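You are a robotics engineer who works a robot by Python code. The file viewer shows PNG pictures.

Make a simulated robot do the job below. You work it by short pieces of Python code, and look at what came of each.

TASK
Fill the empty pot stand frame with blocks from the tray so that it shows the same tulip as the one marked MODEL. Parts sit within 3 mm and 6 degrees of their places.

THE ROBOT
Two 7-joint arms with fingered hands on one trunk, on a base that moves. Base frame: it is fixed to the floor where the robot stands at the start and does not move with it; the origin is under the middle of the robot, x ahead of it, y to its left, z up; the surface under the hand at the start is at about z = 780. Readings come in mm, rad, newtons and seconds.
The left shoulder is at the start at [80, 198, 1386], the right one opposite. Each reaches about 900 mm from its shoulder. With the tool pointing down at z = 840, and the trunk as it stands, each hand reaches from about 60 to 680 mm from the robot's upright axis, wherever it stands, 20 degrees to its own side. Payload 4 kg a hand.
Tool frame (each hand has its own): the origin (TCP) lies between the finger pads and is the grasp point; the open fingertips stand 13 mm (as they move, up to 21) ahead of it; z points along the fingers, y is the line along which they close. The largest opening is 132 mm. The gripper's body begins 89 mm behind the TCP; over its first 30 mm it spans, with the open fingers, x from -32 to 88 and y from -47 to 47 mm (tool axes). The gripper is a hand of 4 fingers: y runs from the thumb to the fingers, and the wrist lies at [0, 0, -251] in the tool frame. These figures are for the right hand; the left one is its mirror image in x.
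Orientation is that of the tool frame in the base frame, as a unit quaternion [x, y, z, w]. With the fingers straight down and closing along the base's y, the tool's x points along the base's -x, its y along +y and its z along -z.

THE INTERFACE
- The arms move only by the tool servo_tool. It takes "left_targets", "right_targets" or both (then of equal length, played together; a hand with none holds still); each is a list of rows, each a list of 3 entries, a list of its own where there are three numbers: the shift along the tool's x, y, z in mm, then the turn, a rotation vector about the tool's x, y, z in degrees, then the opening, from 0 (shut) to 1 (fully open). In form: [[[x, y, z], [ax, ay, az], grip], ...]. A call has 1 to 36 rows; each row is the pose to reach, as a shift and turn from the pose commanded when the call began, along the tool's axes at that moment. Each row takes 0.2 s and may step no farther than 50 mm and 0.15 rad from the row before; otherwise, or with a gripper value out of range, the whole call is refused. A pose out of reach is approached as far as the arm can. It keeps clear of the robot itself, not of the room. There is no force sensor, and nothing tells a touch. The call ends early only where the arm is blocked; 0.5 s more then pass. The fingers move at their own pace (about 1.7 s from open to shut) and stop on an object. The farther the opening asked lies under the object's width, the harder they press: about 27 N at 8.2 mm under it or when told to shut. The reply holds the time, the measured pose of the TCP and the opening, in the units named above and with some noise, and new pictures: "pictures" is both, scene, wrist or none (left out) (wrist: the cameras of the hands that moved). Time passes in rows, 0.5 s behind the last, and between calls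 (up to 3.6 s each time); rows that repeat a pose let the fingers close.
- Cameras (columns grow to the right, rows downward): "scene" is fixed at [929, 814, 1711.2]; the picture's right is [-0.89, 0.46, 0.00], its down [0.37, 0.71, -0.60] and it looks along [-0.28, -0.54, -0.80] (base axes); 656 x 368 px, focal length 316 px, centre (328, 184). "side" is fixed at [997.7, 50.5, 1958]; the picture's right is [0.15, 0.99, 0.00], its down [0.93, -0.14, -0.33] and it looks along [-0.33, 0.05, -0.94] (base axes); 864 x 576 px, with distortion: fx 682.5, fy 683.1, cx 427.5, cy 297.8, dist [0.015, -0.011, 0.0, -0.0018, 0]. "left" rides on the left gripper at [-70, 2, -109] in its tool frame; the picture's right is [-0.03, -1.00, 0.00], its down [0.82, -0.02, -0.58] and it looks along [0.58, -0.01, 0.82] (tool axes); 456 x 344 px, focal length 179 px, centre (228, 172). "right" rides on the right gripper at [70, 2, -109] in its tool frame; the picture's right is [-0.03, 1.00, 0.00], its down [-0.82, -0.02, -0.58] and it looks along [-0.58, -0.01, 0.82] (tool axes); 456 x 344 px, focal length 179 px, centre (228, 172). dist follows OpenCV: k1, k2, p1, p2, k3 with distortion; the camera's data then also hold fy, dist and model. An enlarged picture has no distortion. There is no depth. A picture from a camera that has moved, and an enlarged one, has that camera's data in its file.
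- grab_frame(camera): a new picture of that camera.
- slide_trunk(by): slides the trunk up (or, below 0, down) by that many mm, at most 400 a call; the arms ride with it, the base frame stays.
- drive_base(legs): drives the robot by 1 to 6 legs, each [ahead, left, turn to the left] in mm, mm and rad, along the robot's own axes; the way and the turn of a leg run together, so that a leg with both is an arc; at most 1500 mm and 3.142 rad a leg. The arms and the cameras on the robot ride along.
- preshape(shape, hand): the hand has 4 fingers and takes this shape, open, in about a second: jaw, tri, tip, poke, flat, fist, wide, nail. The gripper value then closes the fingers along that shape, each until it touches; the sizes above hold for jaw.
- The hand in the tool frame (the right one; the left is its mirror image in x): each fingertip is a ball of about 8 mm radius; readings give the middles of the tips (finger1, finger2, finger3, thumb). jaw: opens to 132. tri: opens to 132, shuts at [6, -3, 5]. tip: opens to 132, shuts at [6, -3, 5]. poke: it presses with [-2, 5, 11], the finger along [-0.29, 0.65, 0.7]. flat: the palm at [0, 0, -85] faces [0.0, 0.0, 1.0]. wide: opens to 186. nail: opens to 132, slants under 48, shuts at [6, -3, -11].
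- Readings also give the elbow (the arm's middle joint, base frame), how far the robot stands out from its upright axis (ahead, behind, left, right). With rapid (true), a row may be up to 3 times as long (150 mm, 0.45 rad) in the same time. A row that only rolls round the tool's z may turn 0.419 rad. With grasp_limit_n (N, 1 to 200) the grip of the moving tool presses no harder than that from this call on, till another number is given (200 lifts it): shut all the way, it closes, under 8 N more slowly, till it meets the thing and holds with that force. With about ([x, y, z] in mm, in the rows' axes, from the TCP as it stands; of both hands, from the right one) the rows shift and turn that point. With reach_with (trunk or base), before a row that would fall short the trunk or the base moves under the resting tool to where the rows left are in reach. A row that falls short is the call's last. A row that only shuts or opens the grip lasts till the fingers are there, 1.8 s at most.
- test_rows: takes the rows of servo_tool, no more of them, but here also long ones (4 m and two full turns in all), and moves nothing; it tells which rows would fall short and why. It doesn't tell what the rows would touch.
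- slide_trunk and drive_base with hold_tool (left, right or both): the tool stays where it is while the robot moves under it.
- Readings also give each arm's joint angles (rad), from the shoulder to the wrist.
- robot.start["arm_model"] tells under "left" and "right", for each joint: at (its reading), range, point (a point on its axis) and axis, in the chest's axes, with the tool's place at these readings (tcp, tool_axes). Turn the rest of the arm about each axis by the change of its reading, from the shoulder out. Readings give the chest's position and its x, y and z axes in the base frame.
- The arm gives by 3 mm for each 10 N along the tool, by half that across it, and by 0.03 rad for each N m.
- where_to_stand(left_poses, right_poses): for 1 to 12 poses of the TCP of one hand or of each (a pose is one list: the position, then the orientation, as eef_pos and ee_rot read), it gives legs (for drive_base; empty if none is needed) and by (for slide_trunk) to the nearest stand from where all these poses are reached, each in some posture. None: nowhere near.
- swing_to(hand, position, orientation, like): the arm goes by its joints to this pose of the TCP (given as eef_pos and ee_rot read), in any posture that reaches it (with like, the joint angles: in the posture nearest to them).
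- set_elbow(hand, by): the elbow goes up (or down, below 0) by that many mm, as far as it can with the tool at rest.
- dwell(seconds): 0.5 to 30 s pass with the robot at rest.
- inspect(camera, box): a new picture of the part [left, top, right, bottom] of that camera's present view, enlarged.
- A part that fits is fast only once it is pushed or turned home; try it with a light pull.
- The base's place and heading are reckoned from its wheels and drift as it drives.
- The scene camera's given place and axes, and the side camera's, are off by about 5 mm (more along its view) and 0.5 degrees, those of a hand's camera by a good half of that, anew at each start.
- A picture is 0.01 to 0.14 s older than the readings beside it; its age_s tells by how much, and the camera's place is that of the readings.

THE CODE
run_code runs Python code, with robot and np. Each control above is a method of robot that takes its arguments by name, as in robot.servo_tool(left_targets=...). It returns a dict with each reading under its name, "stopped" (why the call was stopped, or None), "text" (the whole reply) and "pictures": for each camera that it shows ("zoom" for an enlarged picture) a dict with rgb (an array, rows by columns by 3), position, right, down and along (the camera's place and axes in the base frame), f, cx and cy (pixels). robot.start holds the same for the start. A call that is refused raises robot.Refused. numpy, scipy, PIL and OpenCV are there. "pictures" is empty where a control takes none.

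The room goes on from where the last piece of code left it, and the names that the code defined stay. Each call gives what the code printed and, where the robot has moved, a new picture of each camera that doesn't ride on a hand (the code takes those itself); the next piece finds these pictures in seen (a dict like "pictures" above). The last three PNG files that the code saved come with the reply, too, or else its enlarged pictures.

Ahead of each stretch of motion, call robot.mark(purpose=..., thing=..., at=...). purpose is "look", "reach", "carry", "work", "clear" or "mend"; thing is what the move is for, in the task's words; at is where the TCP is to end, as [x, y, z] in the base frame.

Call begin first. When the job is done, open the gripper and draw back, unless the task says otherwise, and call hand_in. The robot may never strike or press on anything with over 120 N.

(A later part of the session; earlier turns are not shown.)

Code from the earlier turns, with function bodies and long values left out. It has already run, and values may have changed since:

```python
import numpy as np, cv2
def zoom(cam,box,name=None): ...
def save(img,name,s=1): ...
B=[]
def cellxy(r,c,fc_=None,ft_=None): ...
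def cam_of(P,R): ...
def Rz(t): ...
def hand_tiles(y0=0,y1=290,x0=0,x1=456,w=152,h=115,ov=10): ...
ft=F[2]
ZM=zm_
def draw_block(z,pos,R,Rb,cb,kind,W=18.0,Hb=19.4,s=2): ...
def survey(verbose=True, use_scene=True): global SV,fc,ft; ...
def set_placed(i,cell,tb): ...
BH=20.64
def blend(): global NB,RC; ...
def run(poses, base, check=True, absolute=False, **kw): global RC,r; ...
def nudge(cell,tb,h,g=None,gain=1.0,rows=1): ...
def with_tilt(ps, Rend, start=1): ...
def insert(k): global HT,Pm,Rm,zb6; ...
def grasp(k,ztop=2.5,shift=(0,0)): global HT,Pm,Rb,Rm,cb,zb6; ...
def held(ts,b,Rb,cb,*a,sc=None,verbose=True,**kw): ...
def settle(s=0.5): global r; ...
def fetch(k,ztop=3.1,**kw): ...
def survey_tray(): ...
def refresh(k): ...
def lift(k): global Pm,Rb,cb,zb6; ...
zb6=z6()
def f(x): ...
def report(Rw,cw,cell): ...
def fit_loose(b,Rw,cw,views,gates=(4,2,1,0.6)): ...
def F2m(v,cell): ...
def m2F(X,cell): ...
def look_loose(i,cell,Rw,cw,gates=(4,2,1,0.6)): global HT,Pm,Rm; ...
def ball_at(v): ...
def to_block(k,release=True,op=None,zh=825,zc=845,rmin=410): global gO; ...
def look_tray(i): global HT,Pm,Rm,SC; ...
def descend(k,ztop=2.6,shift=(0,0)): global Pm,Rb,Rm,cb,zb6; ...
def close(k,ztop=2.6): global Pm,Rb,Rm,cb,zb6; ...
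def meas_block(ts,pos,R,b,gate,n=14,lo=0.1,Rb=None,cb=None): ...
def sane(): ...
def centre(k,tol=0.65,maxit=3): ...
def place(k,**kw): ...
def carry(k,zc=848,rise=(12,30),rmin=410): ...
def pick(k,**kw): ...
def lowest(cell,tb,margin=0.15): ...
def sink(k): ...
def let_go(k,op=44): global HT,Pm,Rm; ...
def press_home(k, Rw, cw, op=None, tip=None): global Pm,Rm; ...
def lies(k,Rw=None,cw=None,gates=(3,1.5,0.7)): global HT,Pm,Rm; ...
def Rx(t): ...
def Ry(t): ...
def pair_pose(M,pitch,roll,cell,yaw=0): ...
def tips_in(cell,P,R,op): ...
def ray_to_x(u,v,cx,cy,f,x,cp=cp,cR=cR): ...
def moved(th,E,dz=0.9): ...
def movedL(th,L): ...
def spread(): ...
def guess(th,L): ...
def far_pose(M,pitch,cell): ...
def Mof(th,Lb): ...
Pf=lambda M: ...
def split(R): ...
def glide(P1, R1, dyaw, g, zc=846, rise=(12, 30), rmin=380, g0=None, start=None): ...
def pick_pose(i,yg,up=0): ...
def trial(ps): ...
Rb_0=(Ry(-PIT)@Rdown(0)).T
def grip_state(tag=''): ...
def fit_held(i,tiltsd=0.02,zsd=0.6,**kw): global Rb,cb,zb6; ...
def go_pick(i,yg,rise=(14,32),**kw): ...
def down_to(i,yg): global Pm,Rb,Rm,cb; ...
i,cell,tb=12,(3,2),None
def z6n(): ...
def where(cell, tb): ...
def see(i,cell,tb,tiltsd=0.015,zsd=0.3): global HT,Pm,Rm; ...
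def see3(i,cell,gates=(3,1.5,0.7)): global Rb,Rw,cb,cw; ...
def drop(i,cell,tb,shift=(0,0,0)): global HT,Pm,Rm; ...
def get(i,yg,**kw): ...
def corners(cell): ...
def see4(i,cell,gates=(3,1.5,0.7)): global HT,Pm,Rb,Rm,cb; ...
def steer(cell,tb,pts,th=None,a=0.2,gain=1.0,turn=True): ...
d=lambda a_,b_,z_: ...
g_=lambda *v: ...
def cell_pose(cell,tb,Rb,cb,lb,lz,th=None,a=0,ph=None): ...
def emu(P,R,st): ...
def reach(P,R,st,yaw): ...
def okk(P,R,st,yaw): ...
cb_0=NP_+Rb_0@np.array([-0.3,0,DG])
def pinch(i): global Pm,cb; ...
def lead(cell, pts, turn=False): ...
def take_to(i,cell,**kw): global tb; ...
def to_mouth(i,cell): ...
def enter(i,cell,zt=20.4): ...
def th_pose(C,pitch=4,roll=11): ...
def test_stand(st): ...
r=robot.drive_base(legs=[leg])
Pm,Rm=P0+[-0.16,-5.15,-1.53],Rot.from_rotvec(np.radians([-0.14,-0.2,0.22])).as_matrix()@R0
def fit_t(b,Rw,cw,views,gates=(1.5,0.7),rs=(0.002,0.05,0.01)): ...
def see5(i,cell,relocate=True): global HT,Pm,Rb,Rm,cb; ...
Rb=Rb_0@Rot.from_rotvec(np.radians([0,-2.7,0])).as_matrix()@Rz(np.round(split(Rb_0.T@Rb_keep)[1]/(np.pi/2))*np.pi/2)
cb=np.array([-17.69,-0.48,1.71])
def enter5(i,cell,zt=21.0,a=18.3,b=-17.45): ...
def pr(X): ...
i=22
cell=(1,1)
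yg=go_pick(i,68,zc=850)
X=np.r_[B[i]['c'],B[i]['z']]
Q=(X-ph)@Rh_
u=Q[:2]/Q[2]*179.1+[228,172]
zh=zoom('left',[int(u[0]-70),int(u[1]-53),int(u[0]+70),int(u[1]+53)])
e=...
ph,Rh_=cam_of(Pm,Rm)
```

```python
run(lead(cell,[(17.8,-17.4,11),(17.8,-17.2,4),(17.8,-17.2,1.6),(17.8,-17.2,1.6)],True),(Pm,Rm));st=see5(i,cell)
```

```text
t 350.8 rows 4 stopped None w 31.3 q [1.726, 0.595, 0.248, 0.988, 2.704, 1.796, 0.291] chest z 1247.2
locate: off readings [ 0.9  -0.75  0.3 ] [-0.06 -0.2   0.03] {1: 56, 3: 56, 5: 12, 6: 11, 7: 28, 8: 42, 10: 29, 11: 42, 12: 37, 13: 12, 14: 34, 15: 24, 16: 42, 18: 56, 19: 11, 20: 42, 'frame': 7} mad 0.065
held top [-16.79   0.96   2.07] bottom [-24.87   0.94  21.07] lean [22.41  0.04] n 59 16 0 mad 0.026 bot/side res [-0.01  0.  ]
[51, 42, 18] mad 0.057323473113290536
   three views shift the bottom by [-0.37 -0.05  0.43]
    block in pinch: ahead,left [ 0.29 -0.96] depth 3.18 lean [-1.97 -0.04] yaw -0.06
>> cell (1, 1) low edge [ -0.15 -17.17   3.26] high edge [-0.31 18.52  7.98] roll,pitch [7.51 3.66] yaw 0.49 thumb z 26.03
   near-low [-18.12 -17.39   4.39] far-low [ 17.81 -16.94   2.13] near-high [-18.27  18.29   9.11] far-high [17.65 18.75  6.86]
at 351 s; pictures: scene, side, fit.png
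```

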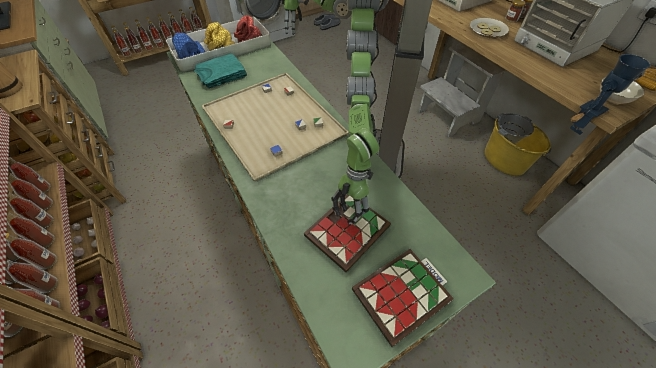

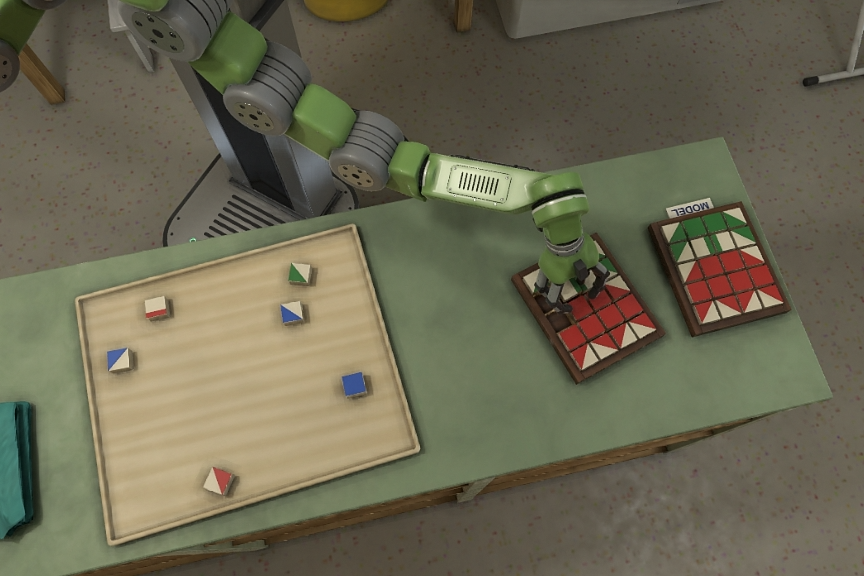

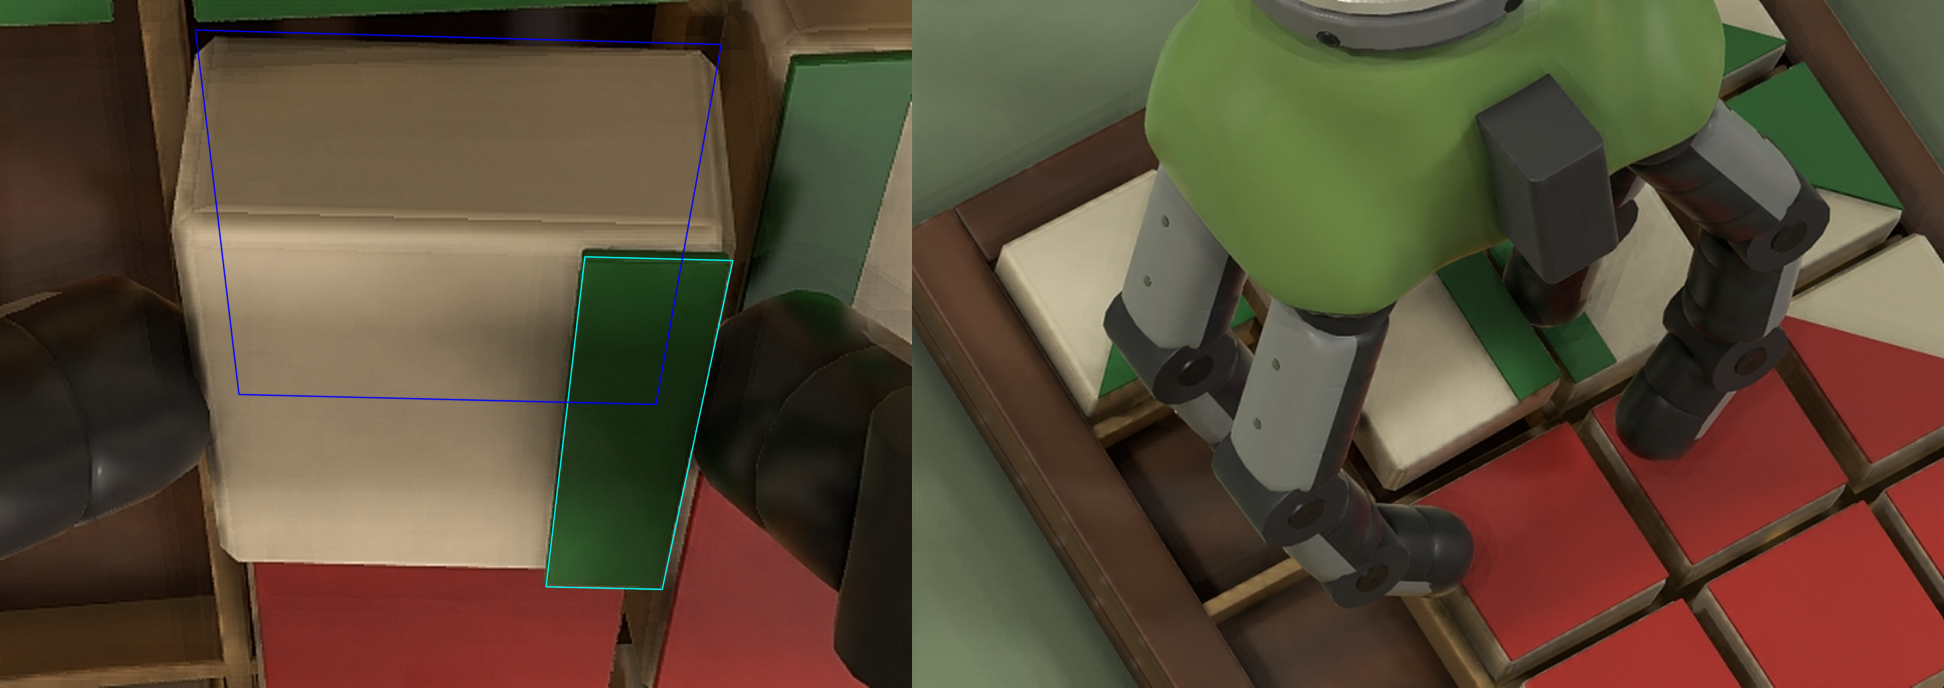

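```python
st=enter5(i,cell,21.0,18.3,-17.5)
```

```text
corner goes to -2.9
t 351.7 rows 4 stopped None w 31.4 q [1.724, 0.599, 0.239, 0.981, 2.71, 1.778, 0.298] chest z 1247.2
locate: off readings [ 1.8  -0.9   0.01] [-0.12 -0.29 -0.01] {1: 56, 3: 56, 5: 19, 6: 9, 7: 33, 8: 42, 10: 32, 11: 42, 12: 24, 13: 11, 14: 38, 15: 21, 16: 42, 18: 56, 19: 11, 20: 42, 'frame': 9} mad 0.071
held top [-16.67   0.96   1.92] bottom [-24.74   1.23  20.92] lean [22.39 -0.74] n 60 6 0 mad 0.02 bot/side res [-0.03  0.  ]
[61, 40, 22] mad 0.05762691118349204
   three views shift the bottom by [-0.48 -0.08  0.4 ]
    block in pinch: ahead,left [ 0.33 -0.96] depth 3.37 lean [-2.    0.74] yaw 0.05
>> cell (1, 1) low edge [  0.57 -17.73  -1.17] high edge [ 0.32 18.02  3.05] roll,pitch [6.69 3.65] yaw 0.61 thumb z 21.19
   near-low [-17.39 -17.99  -0.04] far-low [ 18.53 -17.47  -2.29] near-high [-17.64  17.76   4.17] far-high [18.28 18.28  1.93]
at 352 s; pictures: scene, side, fit.png
```

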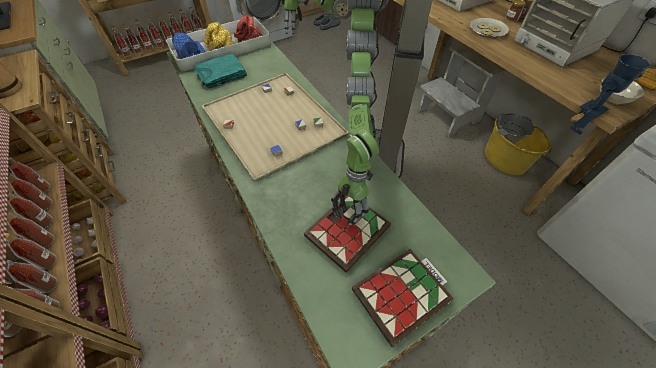

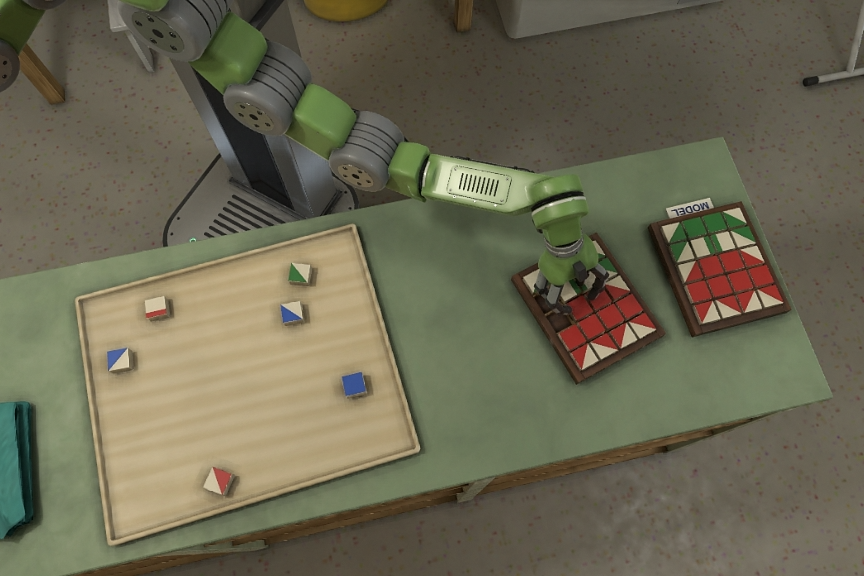

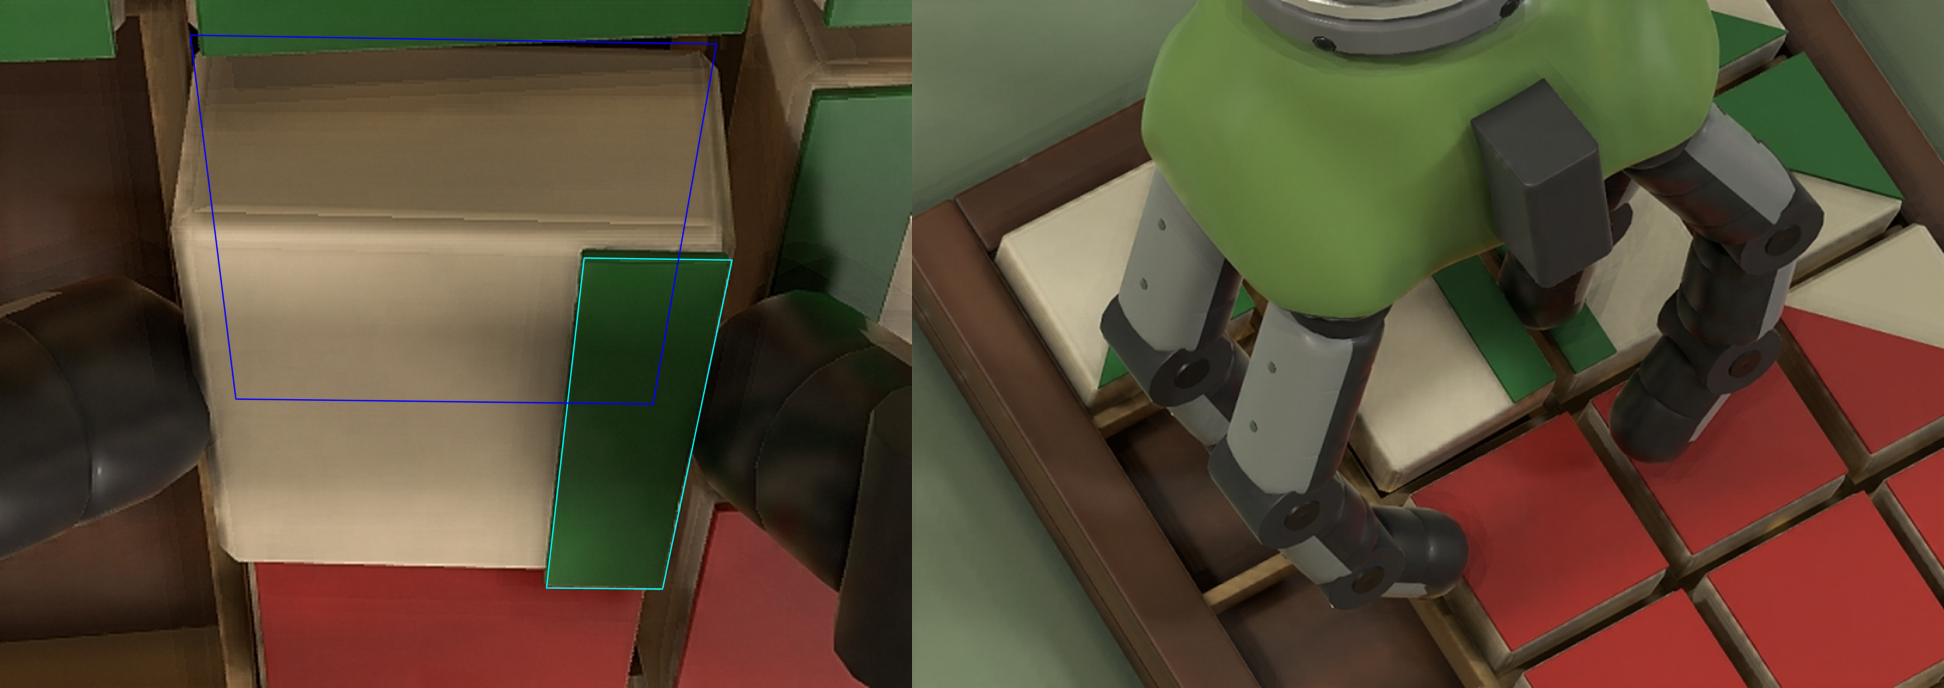

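```python
ok,Rw,cw=drop(i,cell,tb)
Rw2,cw2=fit_t(B[i],Rz(tb),np.r_[cellxy(*cell),ZM],[(hand_tiles(100,220,160,300,140,105),*cam_of(Pm,Rm))],rs=(0.0005,0.0005,0.02));print(m2F(cw2,cell),np.degrees(split(Rw2)[1]-tb))
ph,Rh_=cam_of(Pm,Rm);X=cw2;Q=(X-ph)@Rh_;u=Q[:2]/Q[2]*179.1+[228,172];zh=zoom('left',[int(u[0]-70),int(u[1]-53),int(u[0]+70),int(u[1]+53)])
save(draw_block(zh,ph,Rh_,Rw2,cw2,'full',Hb=20.3),'fit')
```

```text
t 353.0 rows 1 stopped None w 44.0 q [1.724, 0.599, 0.239, 0.981, 2.71, 1.778, 0.298] chest z 1247.2
locate: off readings [ 1.75 -0.98  0.09] [-0.1  -0.29 -0.01] {1: 56, 3: 56, 5: 27, 6: 17, 7: 39, 8: 42, 10: 36, 11: 42, 12: 33, 13: 11, 14: 56, 15: 29, 16: 42, 18: 56, 20: 42, 'frame': 7} mad 0.076
[55, 43, 6] mad 0.03755235299331155
turn in frame axes [-4.23  0.75  0.3 ]
top [-18.    17.5   10.57]
top [17.99 17.67 10.09]
top [-17.8  -18.4   13.22]
top [ 18.2  -18.23  12.75]
bottom [-18.26  16.02  -9.37]
bottom [17.73 16.19 -9.85]
bottom [-18.06 -19.88  -6.72]
bottom [ 17.94 -19.71  -7.2 ]
tips [array([  1.62, -30.73,  14.49]), array([ 35.63, -31.77,  26.85]), array([35.58, 27.87, 34.27]), array([-0.21, 28.58, 22.1 ])]
lies at [ 0.1  -0.32  1.15] lean [0.74 4.23] False
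[64] mad 0.0332019690612116
[ 0.71 -0.19 10.52] 0.0011141677840202611
at 353 s; pictures: scene, side, sv.png, cv.png, fit.png
```

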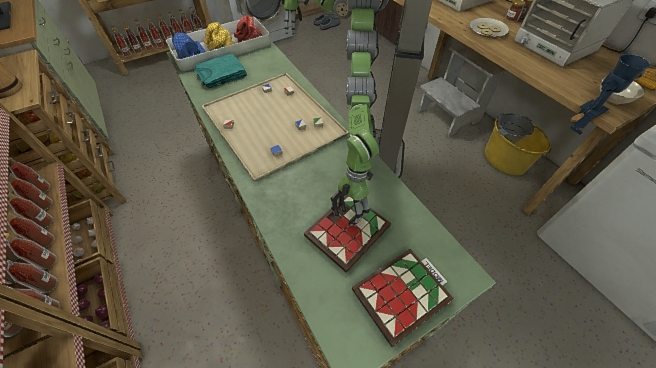

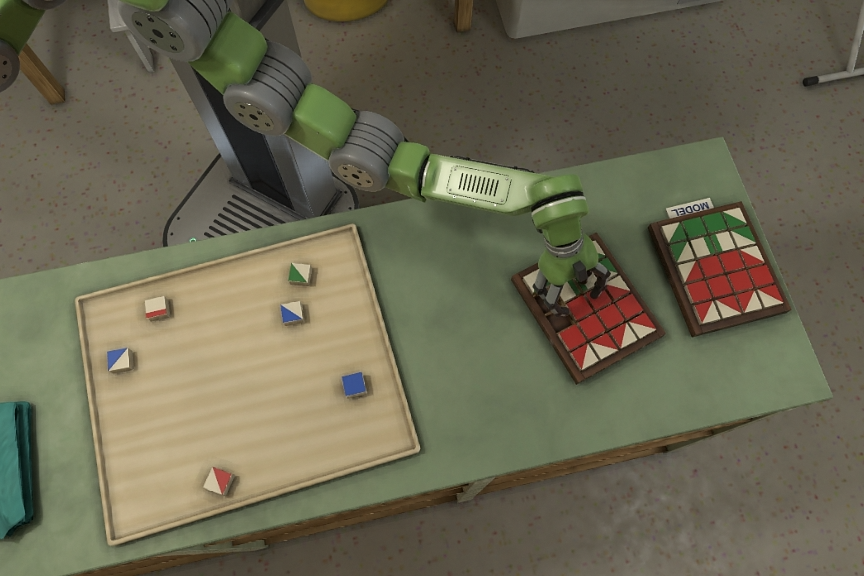

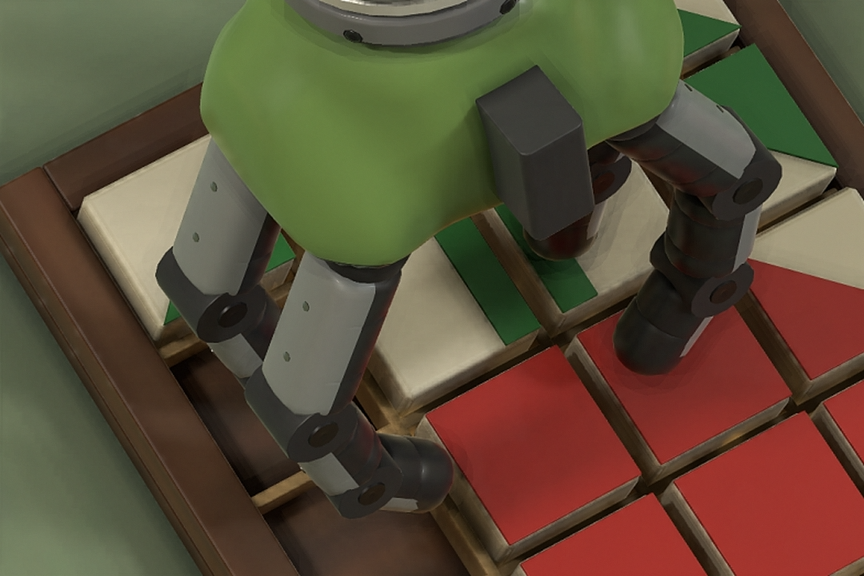

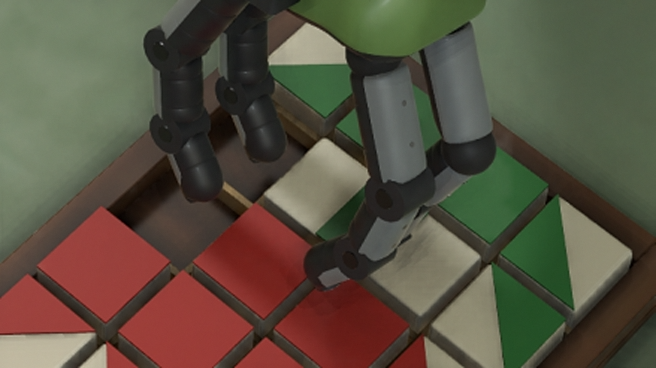

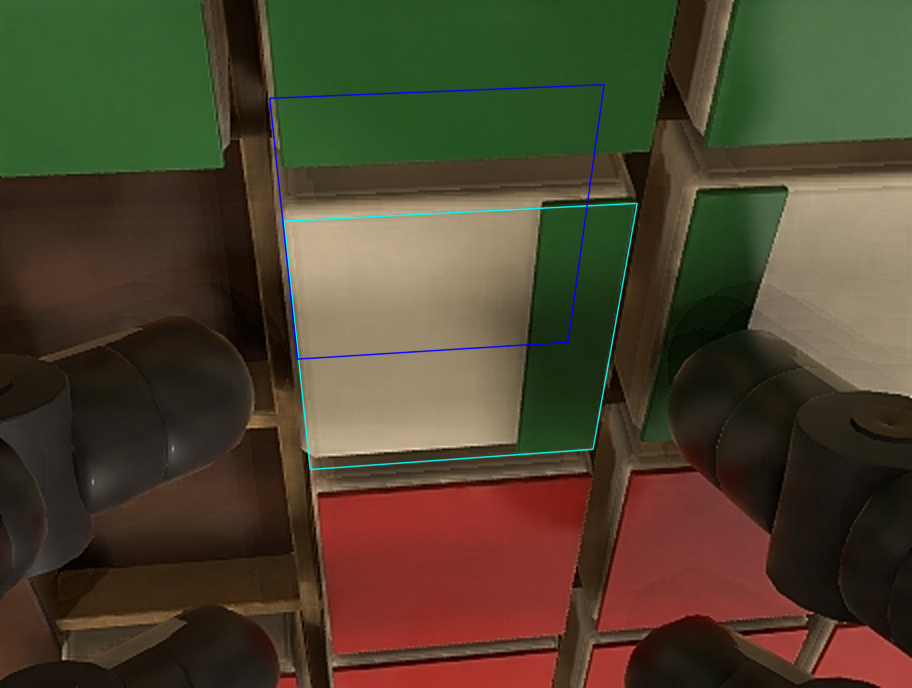

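```python
set_placed(i,cell,tb);B[i]['c']=cw[:2].copy()
i=2;cell=(1,0)
yg=go_pick(i,75.5,zc=850)
save(r['pictures']['left'],'h',2);print(r['left_elbow'])
ph,Rh_=cam_of(Pm,Rm);X=np.r_[B[i]['c'],B[i]['z']];Q=(X-ph)@Rh_;u=Q[:2]/Q[2]*179.1+[228,172];zh=zoom('left',[int(u[0]-70),int(u[1]-53),int(u[0]+70),int(u[1]+53)])
save(draw_block(zh,ph,Rh_,Rz(B[i]['t']),X,B[i]['kind'],Hb=20.3),'fit');survey(True)
```

```text
t 357.2 rows 17 stopped None w 44.5 q [0.531, -0.644, 0.504, 2.225, 1.58, 2.625, 1.726] chest z 1247.8
locate: off readings [ 0.79 -0.    0.39] [ 0.06 -0.17 -0.12] {2: 34, 4: 42, 17: 33} mad 0.082
   actual minus commanded turn [ 0.03 -0.27 -0.02]
   block 2 in tool [-25.6    0.33  16.92] yaw off -0.1 tool lean [ 6.29 23.47]
   its own fit differs by [-0.11 -0.03 -0.32] [-0.    0.    0.05]
[203.0, -154.7, 941.7]
frame moved [0. 0.] 0.0 n 15
  placed 1 (0, 1) off [-0.02  0.15] yaw -0.09 height -0.13 tilt [-0.24 -0.6 ] [56, 56]
  placed 3 (0, 2) off [-0.12  0.08] yaw 0.09 height -0.21 tilt [-0.42 -0.59] [56, 56]
  placed 5 (3, 0) off [ 0.25 -0.19] yaw 0.44 height -0.08 tilt [-0.25 -0.  ] [56, 56]
  placed 6 (1, 2) off [-0.24  0.49] yaw -0.22 height -0.24 tilt [-1.03 -0.8 ] [36, 36]
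  placed 7 (4, 0) off [-0.33 -0.09] yaw -0.05 height -0.15 tilt [-1.11  1.35] [42, 42]
  placed 8 (0, 3) off [ 0.4  -0.29] yaw -0.0 height -0.1 tilt [-0.41 -0.8 ] [42, 42]
  placed 10 (4, 2) off [0.21 0.41] yaw -0.31 height -0.11 tilt [-1.06  0.99] [42, 42]
  placed 11 (0, 0) off [-0.49  0.24] yaw -0.38 height -0.46 tilt [ 0.71 -0.37] [42, 42]
  placed 12 (3, 2) off [-0.43  0.23] yaw 0.01 height -0.05 tilt [-0.36 -0.25] [56, 56]
  placed 13 (3, 3) off [-0.06 -0.41] yaw -0.02 height -0.07 tilt [-0.24 -0.23] [56, 56]
  placed 14 (2, 1) off [0.13 0.24] yaw 0.13 height -0.09 tilt [-0.09 -0.26] [56, 56]
  placed 15 (2, 2) off [0.37 0.05] yaw -0.19 height -0.19 tilt [-0.55 -0.14] [56, 56]
  placed 16 (1, 3) off [ 0.03 -0.43] yaw 0.01 height -0.17 tilt [-0.2  -0.34] [42, 42]
  placed 18 (3, 1) off [-0.4  -0.04] yaw 0.05 height -0.06 tilt [-0.51 -0.08] [56, 56]
  placed 19 (4, 3) off [ 0.68 -0.42] yaw -0.01 height -0.21 tilt [-0.16  1.03] [42, 42]
  placed 20 (4, 1) off [-0.04 -0.5 ] yaw 0.01 height -0.06 tilt [-0.72  0.95] [42, 42]
  placed 21 (2, 3) off [-0.51  0.33] yaw -0.17 height 0.0 tilt [0.01 0.59] [42, 42]
  placed 22 (1, 1) off [ 0.16 -0.34] yaw -0.0 height -0.23 tilt [ 0.02 -0.36] [36, 36]
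at 357 s; pictures: scene, side, h.png, fit.png
```

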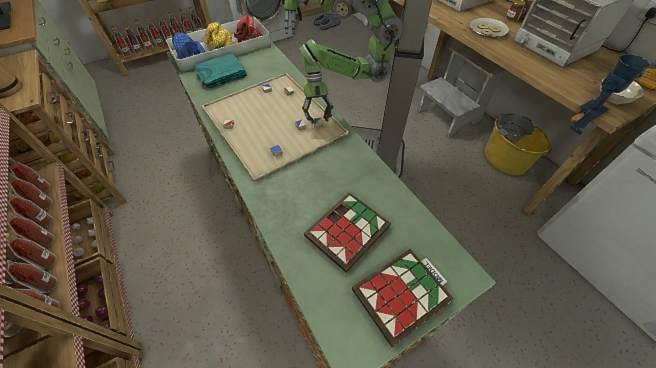

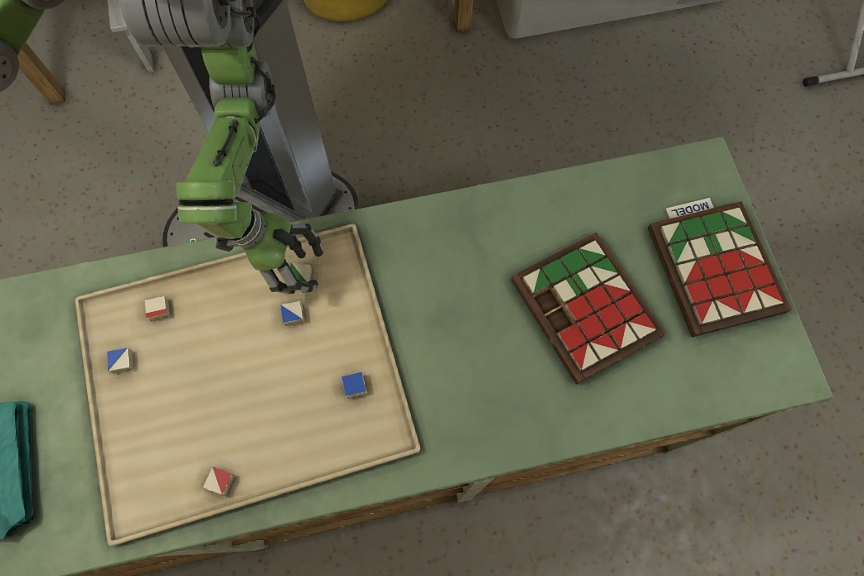

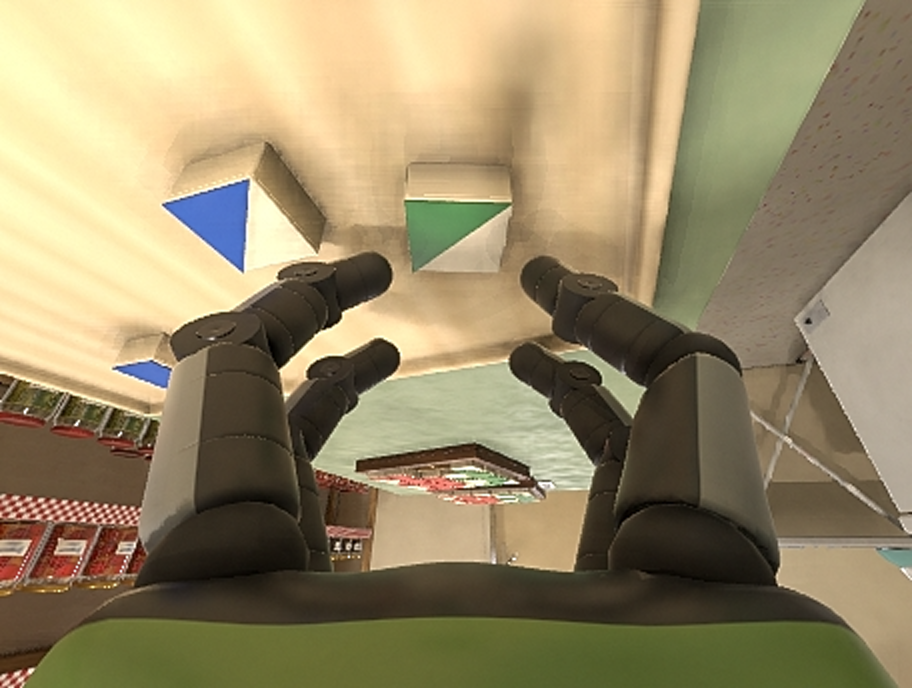

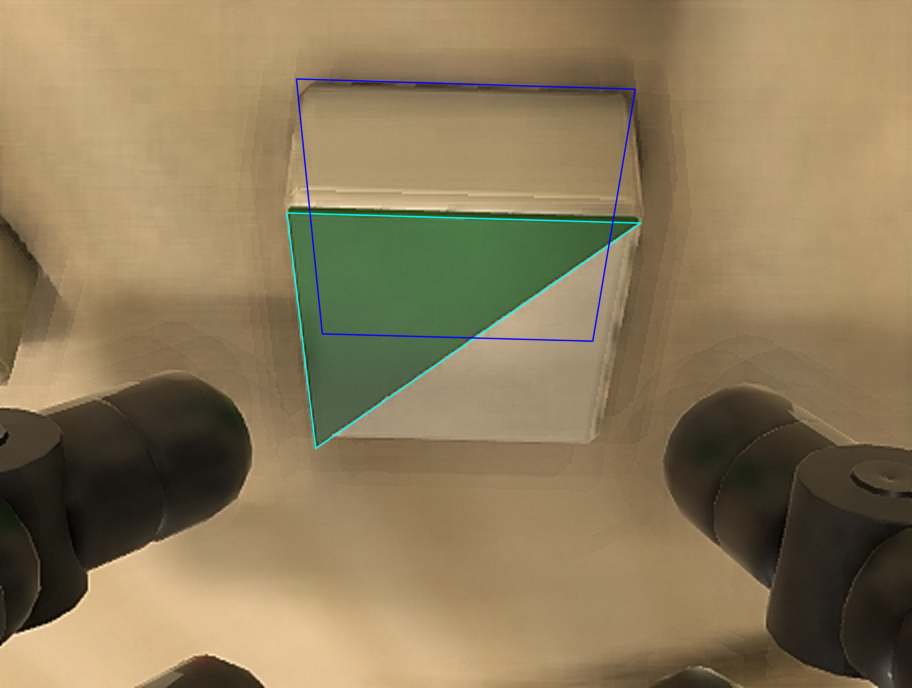

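```python
down_to(i,yg);e=Rb_0.T@(cb-cb_0);save(zb6[0],'pick',1.3);print(e)
if np.abs(e).max()<2.5:
    e,ln=pinch(i)
    ph,Rh_=cam_of(Pm,Rm);save(draw_block(zb6[0],ph,Rh_,Rm@Rb,Pm+Rm@cb,B[i]['kind'],Hb=20.3),'fit')
```

```text
t 358.1 rows 4 stopped None w 44.5 q [0.522, -0.604, 0.403, 2.238, 1.658, 2.534, 1.831] chest z 1247.8
held top [-17.06  -0.36   0.54] bottom [-25.81  -0.46  19.23] lean [24.29  0.28] n 39 0 0 mad 0.027 bot/side res [0 0]
    block in pinch: ahead,left [-0.33  0.37] depth 4.23 lean [ 0.09 -0.28] yaw -0.06
[-0.33  0.37  0.73]
t 359.4 rows 1 stopped None w 30.3 q [0.522, -0.604, 0.403, 2.239, 1.658, 2.534, 1.829] chest z 1247.8
[[-18.4, 22.2, 5.0], [18.1, 10.3, 0.9], [18.1, -10.6, 1.3], [-19.7, -24.2, 4.8]]
held top [-16.68  -0.45   0.55] bottom [-25.13  -0.62  19.39] lean [23.44  0.47] n 52 16 0 mad 0.027 bot/side res [0.02 0.  ]
    block in pinch: ahead,left [0.02 0.45] depth 4.37 lean [-0.85 -0.47] yaw 0.07
at 359 s; pictures: scene, side, pick.png, fit.png
```

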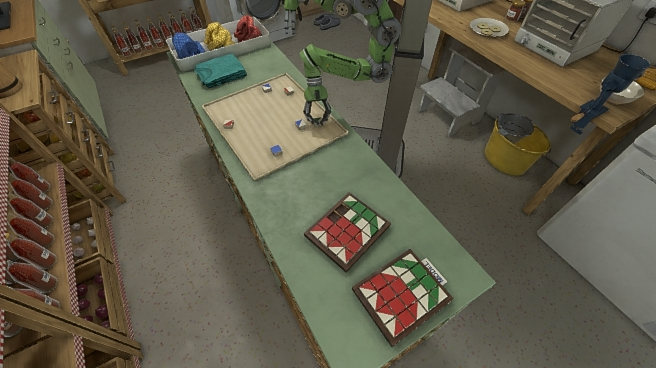

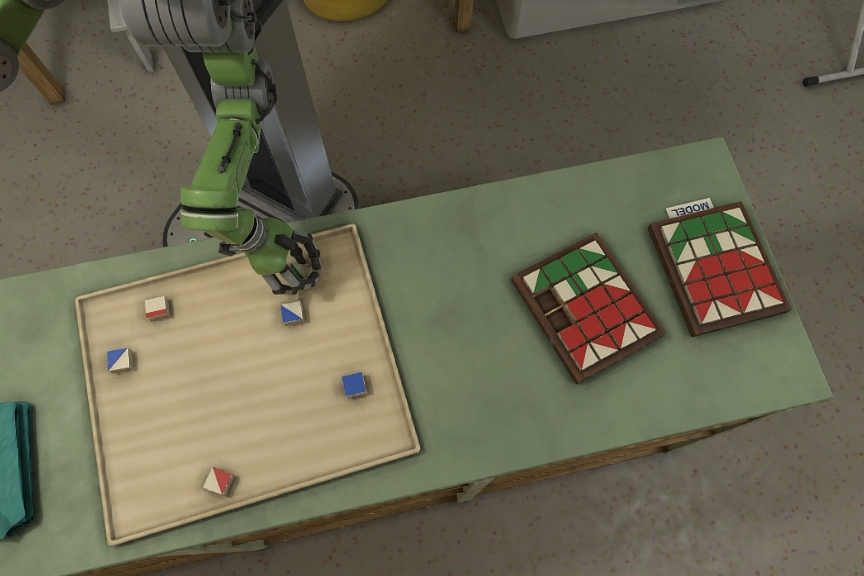

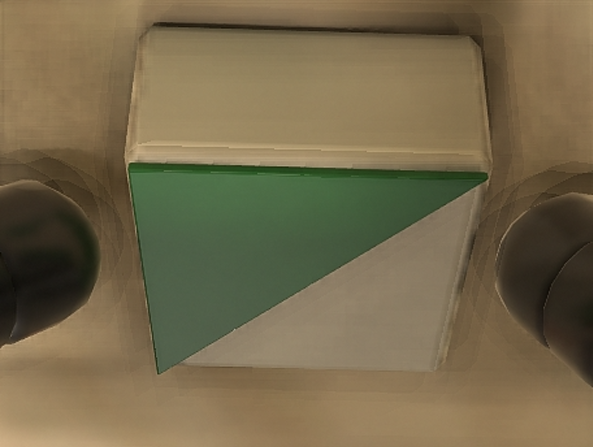

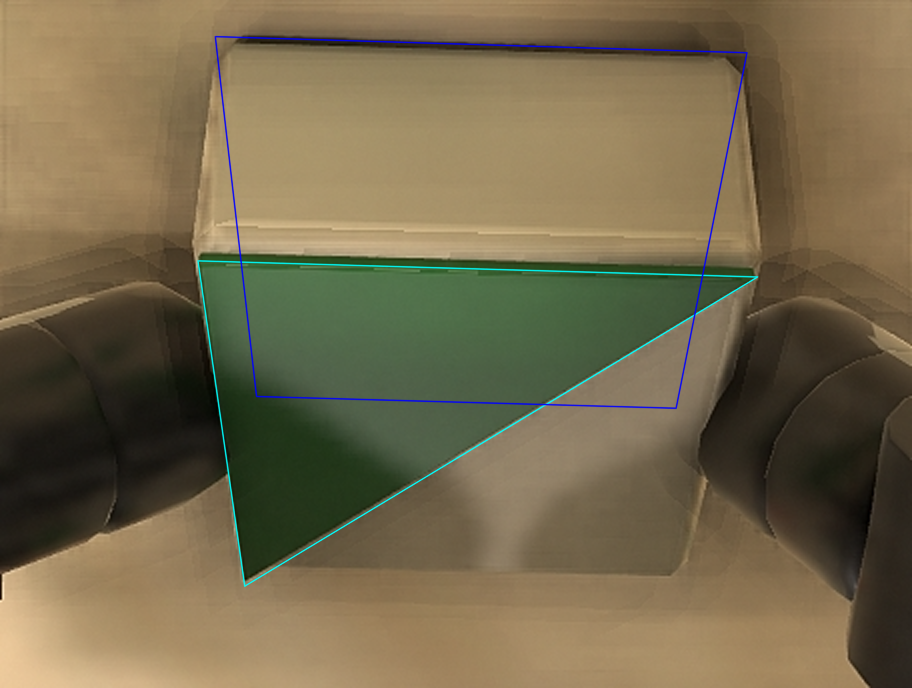

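```python
TILT=np.radians(5.5)
st=take_to(i,cell)
ph,Rh_=cam_of(Pm,Rm);save(draw_block(zb6[0],ph,Rh_,Rm@Rb,Pm+Rm@cb,B[i]['kind'],Hb=20.3),'fit');save(r['pictures']['left'],'h',2);print(r['left_elbow'])
```

```text
t 363.8 rows 17 stopped None w 31.8 q [1.681, 0.511, 0.302, 1.105, 2.644, 1.946, 0.283] chest z 1247.5
[[-17.9, 24.5, 4.7], [17.2, 21.1, 5.1], [17.8, -22.8, 4.3], [-18.3, -24.6, 5.4]]
locate: off readings [ 1.19 -1.42 -0.98] [-0.24 -0.24  0.04] {1: 56, 3: 56, 5: 56, 6: 35, 7: 42, 8: 42, 10: 12, 11: 42, 12: 17, 13: 11, 14: 14, 15: 27, 16: 42, 18: 28, 21: 41, 22: 33, 'frame': 0} mad 0.064
   actual minus commanded turn [ 0.15 -0.03  0.25]
held top [-17.    -0.04   1.35] bottom [-25.18  -0.06  20.3 ] lean [22.7   0.06] n 72 16 0 mad 0.023 bot/side res [0.02 0.  ]
    block in pinch: ahead,left [0.07 0.05] depth 3.52 lean [-1.66 -0.06] yaw -0.32
>> cell (1, 0) low edge [ -1.23 -18.18  16.41] high edge [-1.17 17.67 19.66] roll,pitch [5.18 4.14] yaw 0.09 thumb z 37.09
[411.4, 29.4, 1012.1]
at 364 s; pictures: scene, side, fit.png, h.png
```

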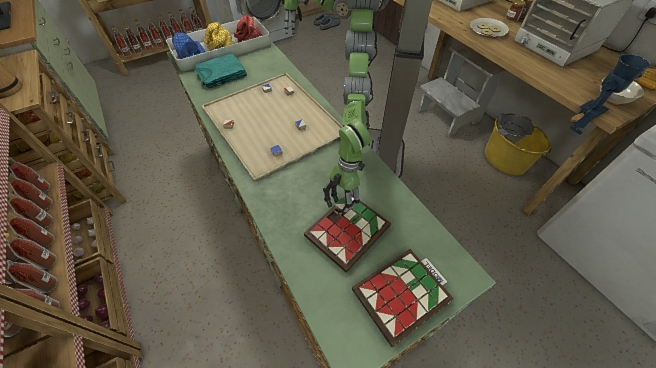

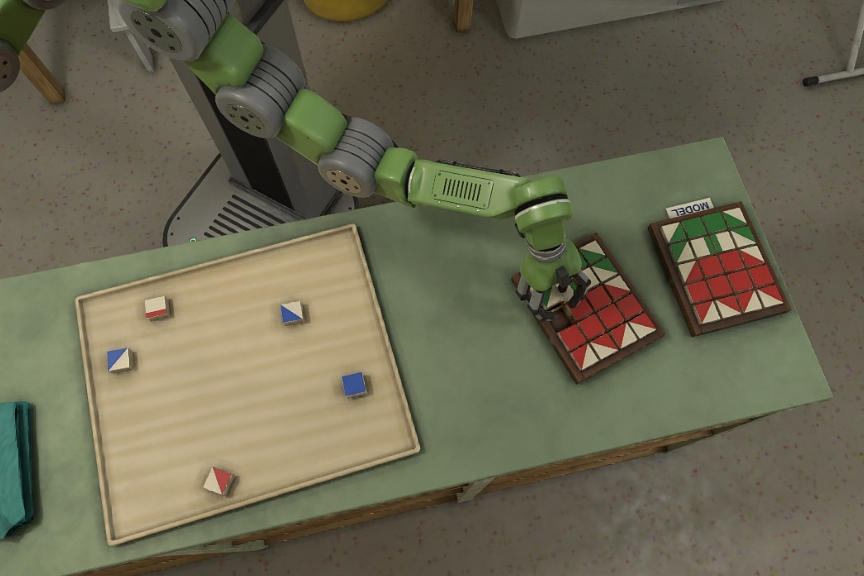

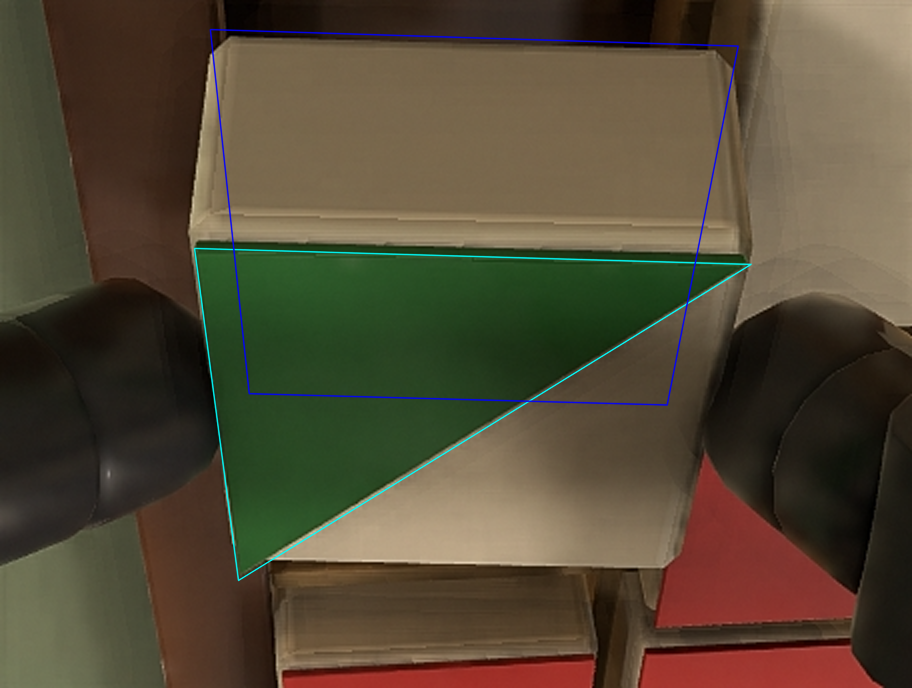

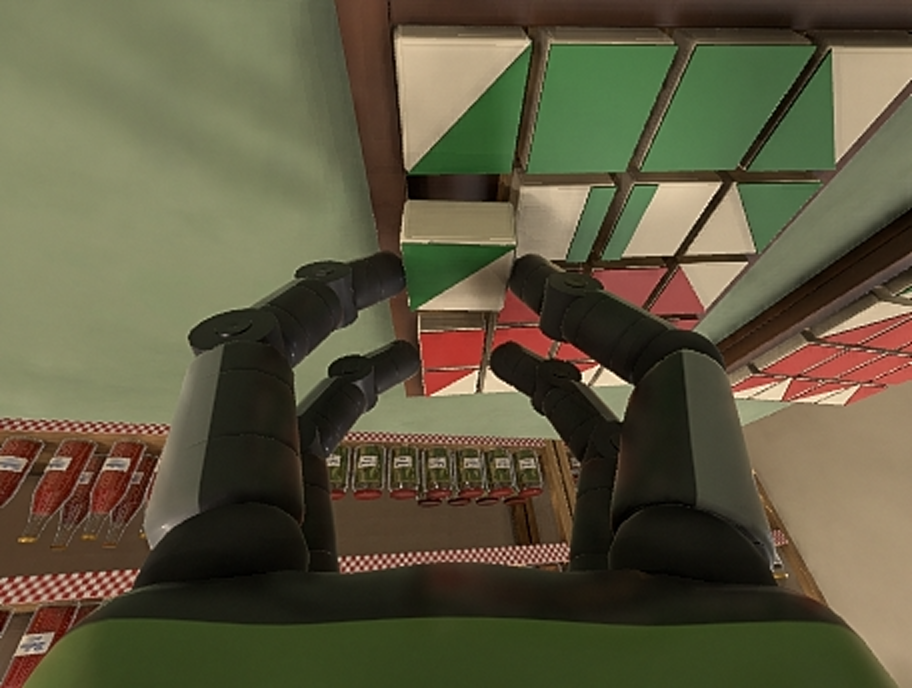

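```python
run(lead(cell,[(17.9,-17.5,11),(17.9,-17.4,5.5),(17.9,-17.4,3.2),(17.9,-17.4,3.2)],True),(Pm,Rm));st=see5(i,cell)
keep=(Rb.copy(),cb.copy());st=see4(i,cell)
```

```text
t 364.7 rows 4 stopped None w 31.8 q [1.681, 0.515, 0.279, 1.093, 2.667, 1.902, 0.302] chest z 1247.5
locate: off readings [ 1.91 -1.57  0.34] [-0.11 -0.19 -0.06] {1: 56, 3: 56, 5: 56, 6: 36, 7: 42, 8: 42, 10: 12, 11: 42, 12: 17, 14: 23, 15: 23, 16: 42, 18: 18, 20: 16, 21: 34, 22: 20, 'frame': 1} mad 0.071
held top [-16.97  -0.05   1.47] bottom [-25.17  -0.02  20.41] lean [22.76 -0.07] n 72 16 0 mad 0.029 bot/side res [0.01 0.  ]
[72, 29, 52] mad 0.09724436470205887
   three views shift the bottom by [0.12 0.13 0.03]
    block in pinch: ahead,left [0.15 0.05] depth 3.42 lean [-1.59  0.07] yaw -0.38
>> cell (1, 0) low edge [ -0.19 -18.46   5.56] high edge [-0.08 17.4   8.74] roll,pitch [5.07 4.19] yaw 0.02 thumb z 26.32
   near-low [-18.14 -18.52   6.88] far-low [ 17.77 -18.39   4.25] near-high [-18.03  17.34  10.05] far-high [17.87 17.47  7.43]
locate: off readings [ 1.92 -1.57  0.34] [-0.11 -0.19 -0.06] {1: 56, 3: 56, 5: 56, 6: 34, 7: 42, 8: 42, 10: 12, 11: 42, 12: 17, 14: 23, 15: 23, 16: 42, 18: 18, 20: 16, 21: 34, 22: 19, 'frame': 0} mad 0.075
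[72, 29, 51] mad 0.09044221635208383
   hand-only fit: bottom differs by [-0.16 -0.26 -0.11]
    block in pinch: ahead,left [0.14 0.13] depth 3.52 lean [-2.04 -0.47] yaw 0.0
>> cell (1, 0) low edge [  0.09 -18.18   5.5 ] high edge [-0.02 17.65  9.03] roll,pitch [5.61 3.73] yaw 0.35 thumb z 26.32
   near-low [-17.88 -18.34   6.66] far-low [ 18.05 -18.01   4.34] near-high [-17.98  17.48  10.19] far-high [17.94 17.82  7.87]
at 365 s; pictures: scene, side, fit.png
```

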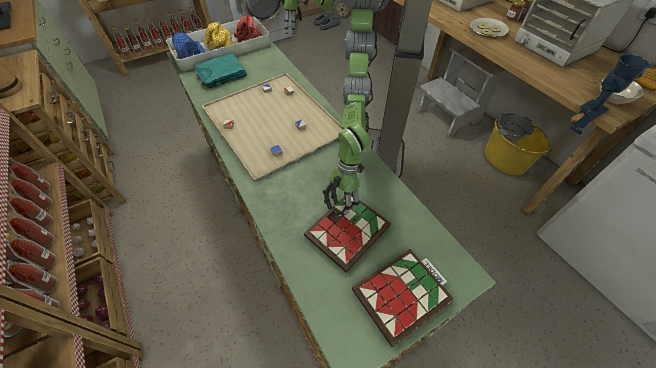

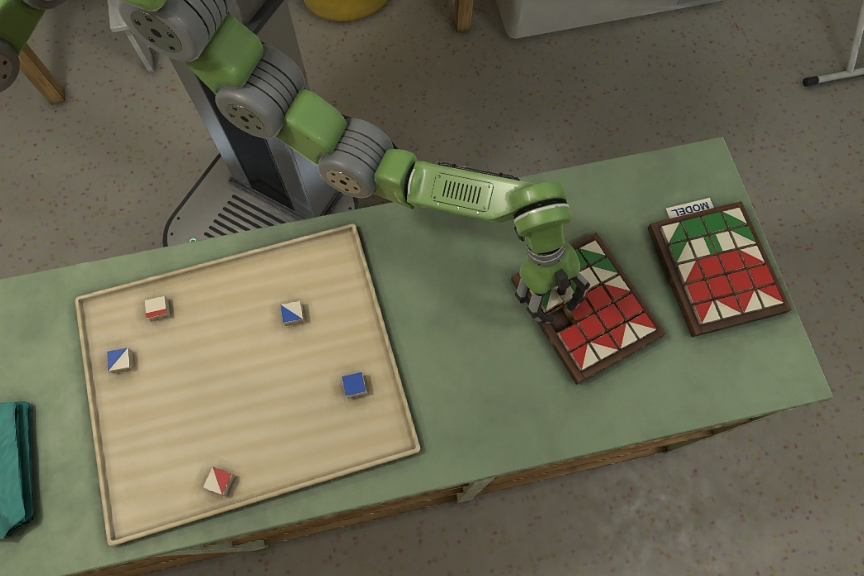

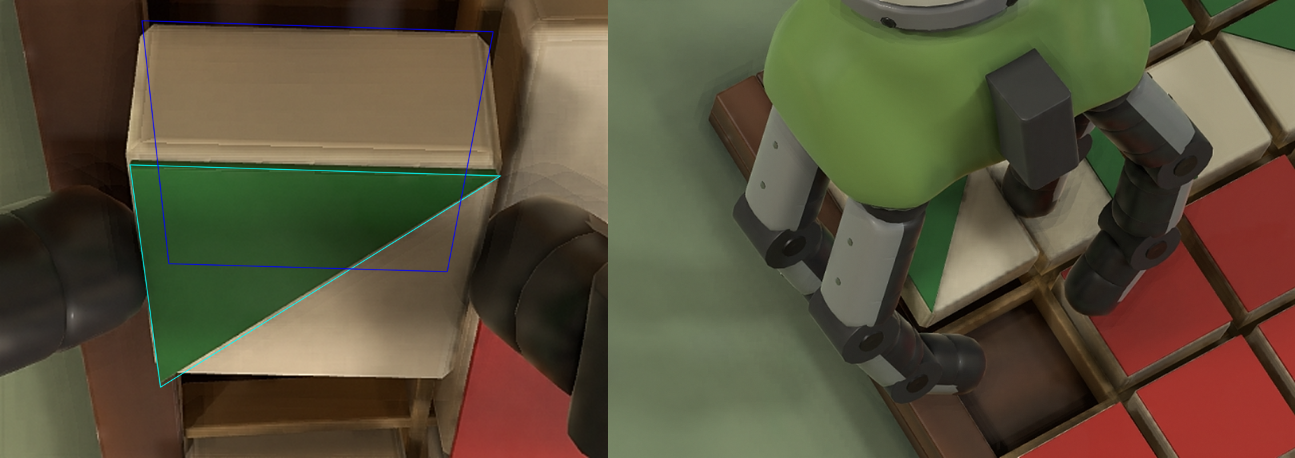

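```python
X=cb+Rb@Rz(ft-tb)@np.array([18,-18,-BH]);c0=m2F(Pm+Rm@X,cell);ze=c0[2]-(26.32-20.7);print(c0,ze)
run(lead(cell,[(18.05,-17.4,c0[2]-1.5),(18.1,-17.45,ze+1.6),(18.1,-17.5,ze),(18.1,-17.5,ze)]),(Pm,Rm));st=see4(i,cell)
```

```text
[ 18.05 -18.01   4.34] -1.2794317542877671
t 365.6 rows 4 stopped None w 31.8 q [1.681, 0.517, 0.269, 1.086, 2.677, 1.881, 0.311] chest z 1247.5
locate: off readings [ 0.94 -2.33  0.15] [-0.1  -0.21  0.1 ] {1: 56, 3: 56, 5: 56, 6: 32, 7: 42, 8: 42, 10: 9, 11: 42, 12: 15, 14: 23, 15: 19, 16: 42, 18: 19, 20: 22, 21: 27, 22: 10, 'frame': 1} mad 0.066
[72, 29, 53] mad 0.08063566752719918
   hand-only fit: bottom differs by [-0.13 -0.17 -0.05]
    block in pinch: ahead,left [0.23 0.09] depth 3.43 lean [-1.96 -0.47] yaw 0.01
>> cell (1, 0) low edge [  0.05 -17.66  -0.69] high edge [-0.07 18.17  2.85] roll,pitch [5.62 3.86] yaw 0.37 thumb z 20.23
   near-low [-17.91 -17.83   0.51] far-low [ 18.   -17.48  -1.89] near-high [-18.02  18.     4.05] far-high [17.89 18.34  1.65]
at 366 s; pictures: scene, side, fit.png
```

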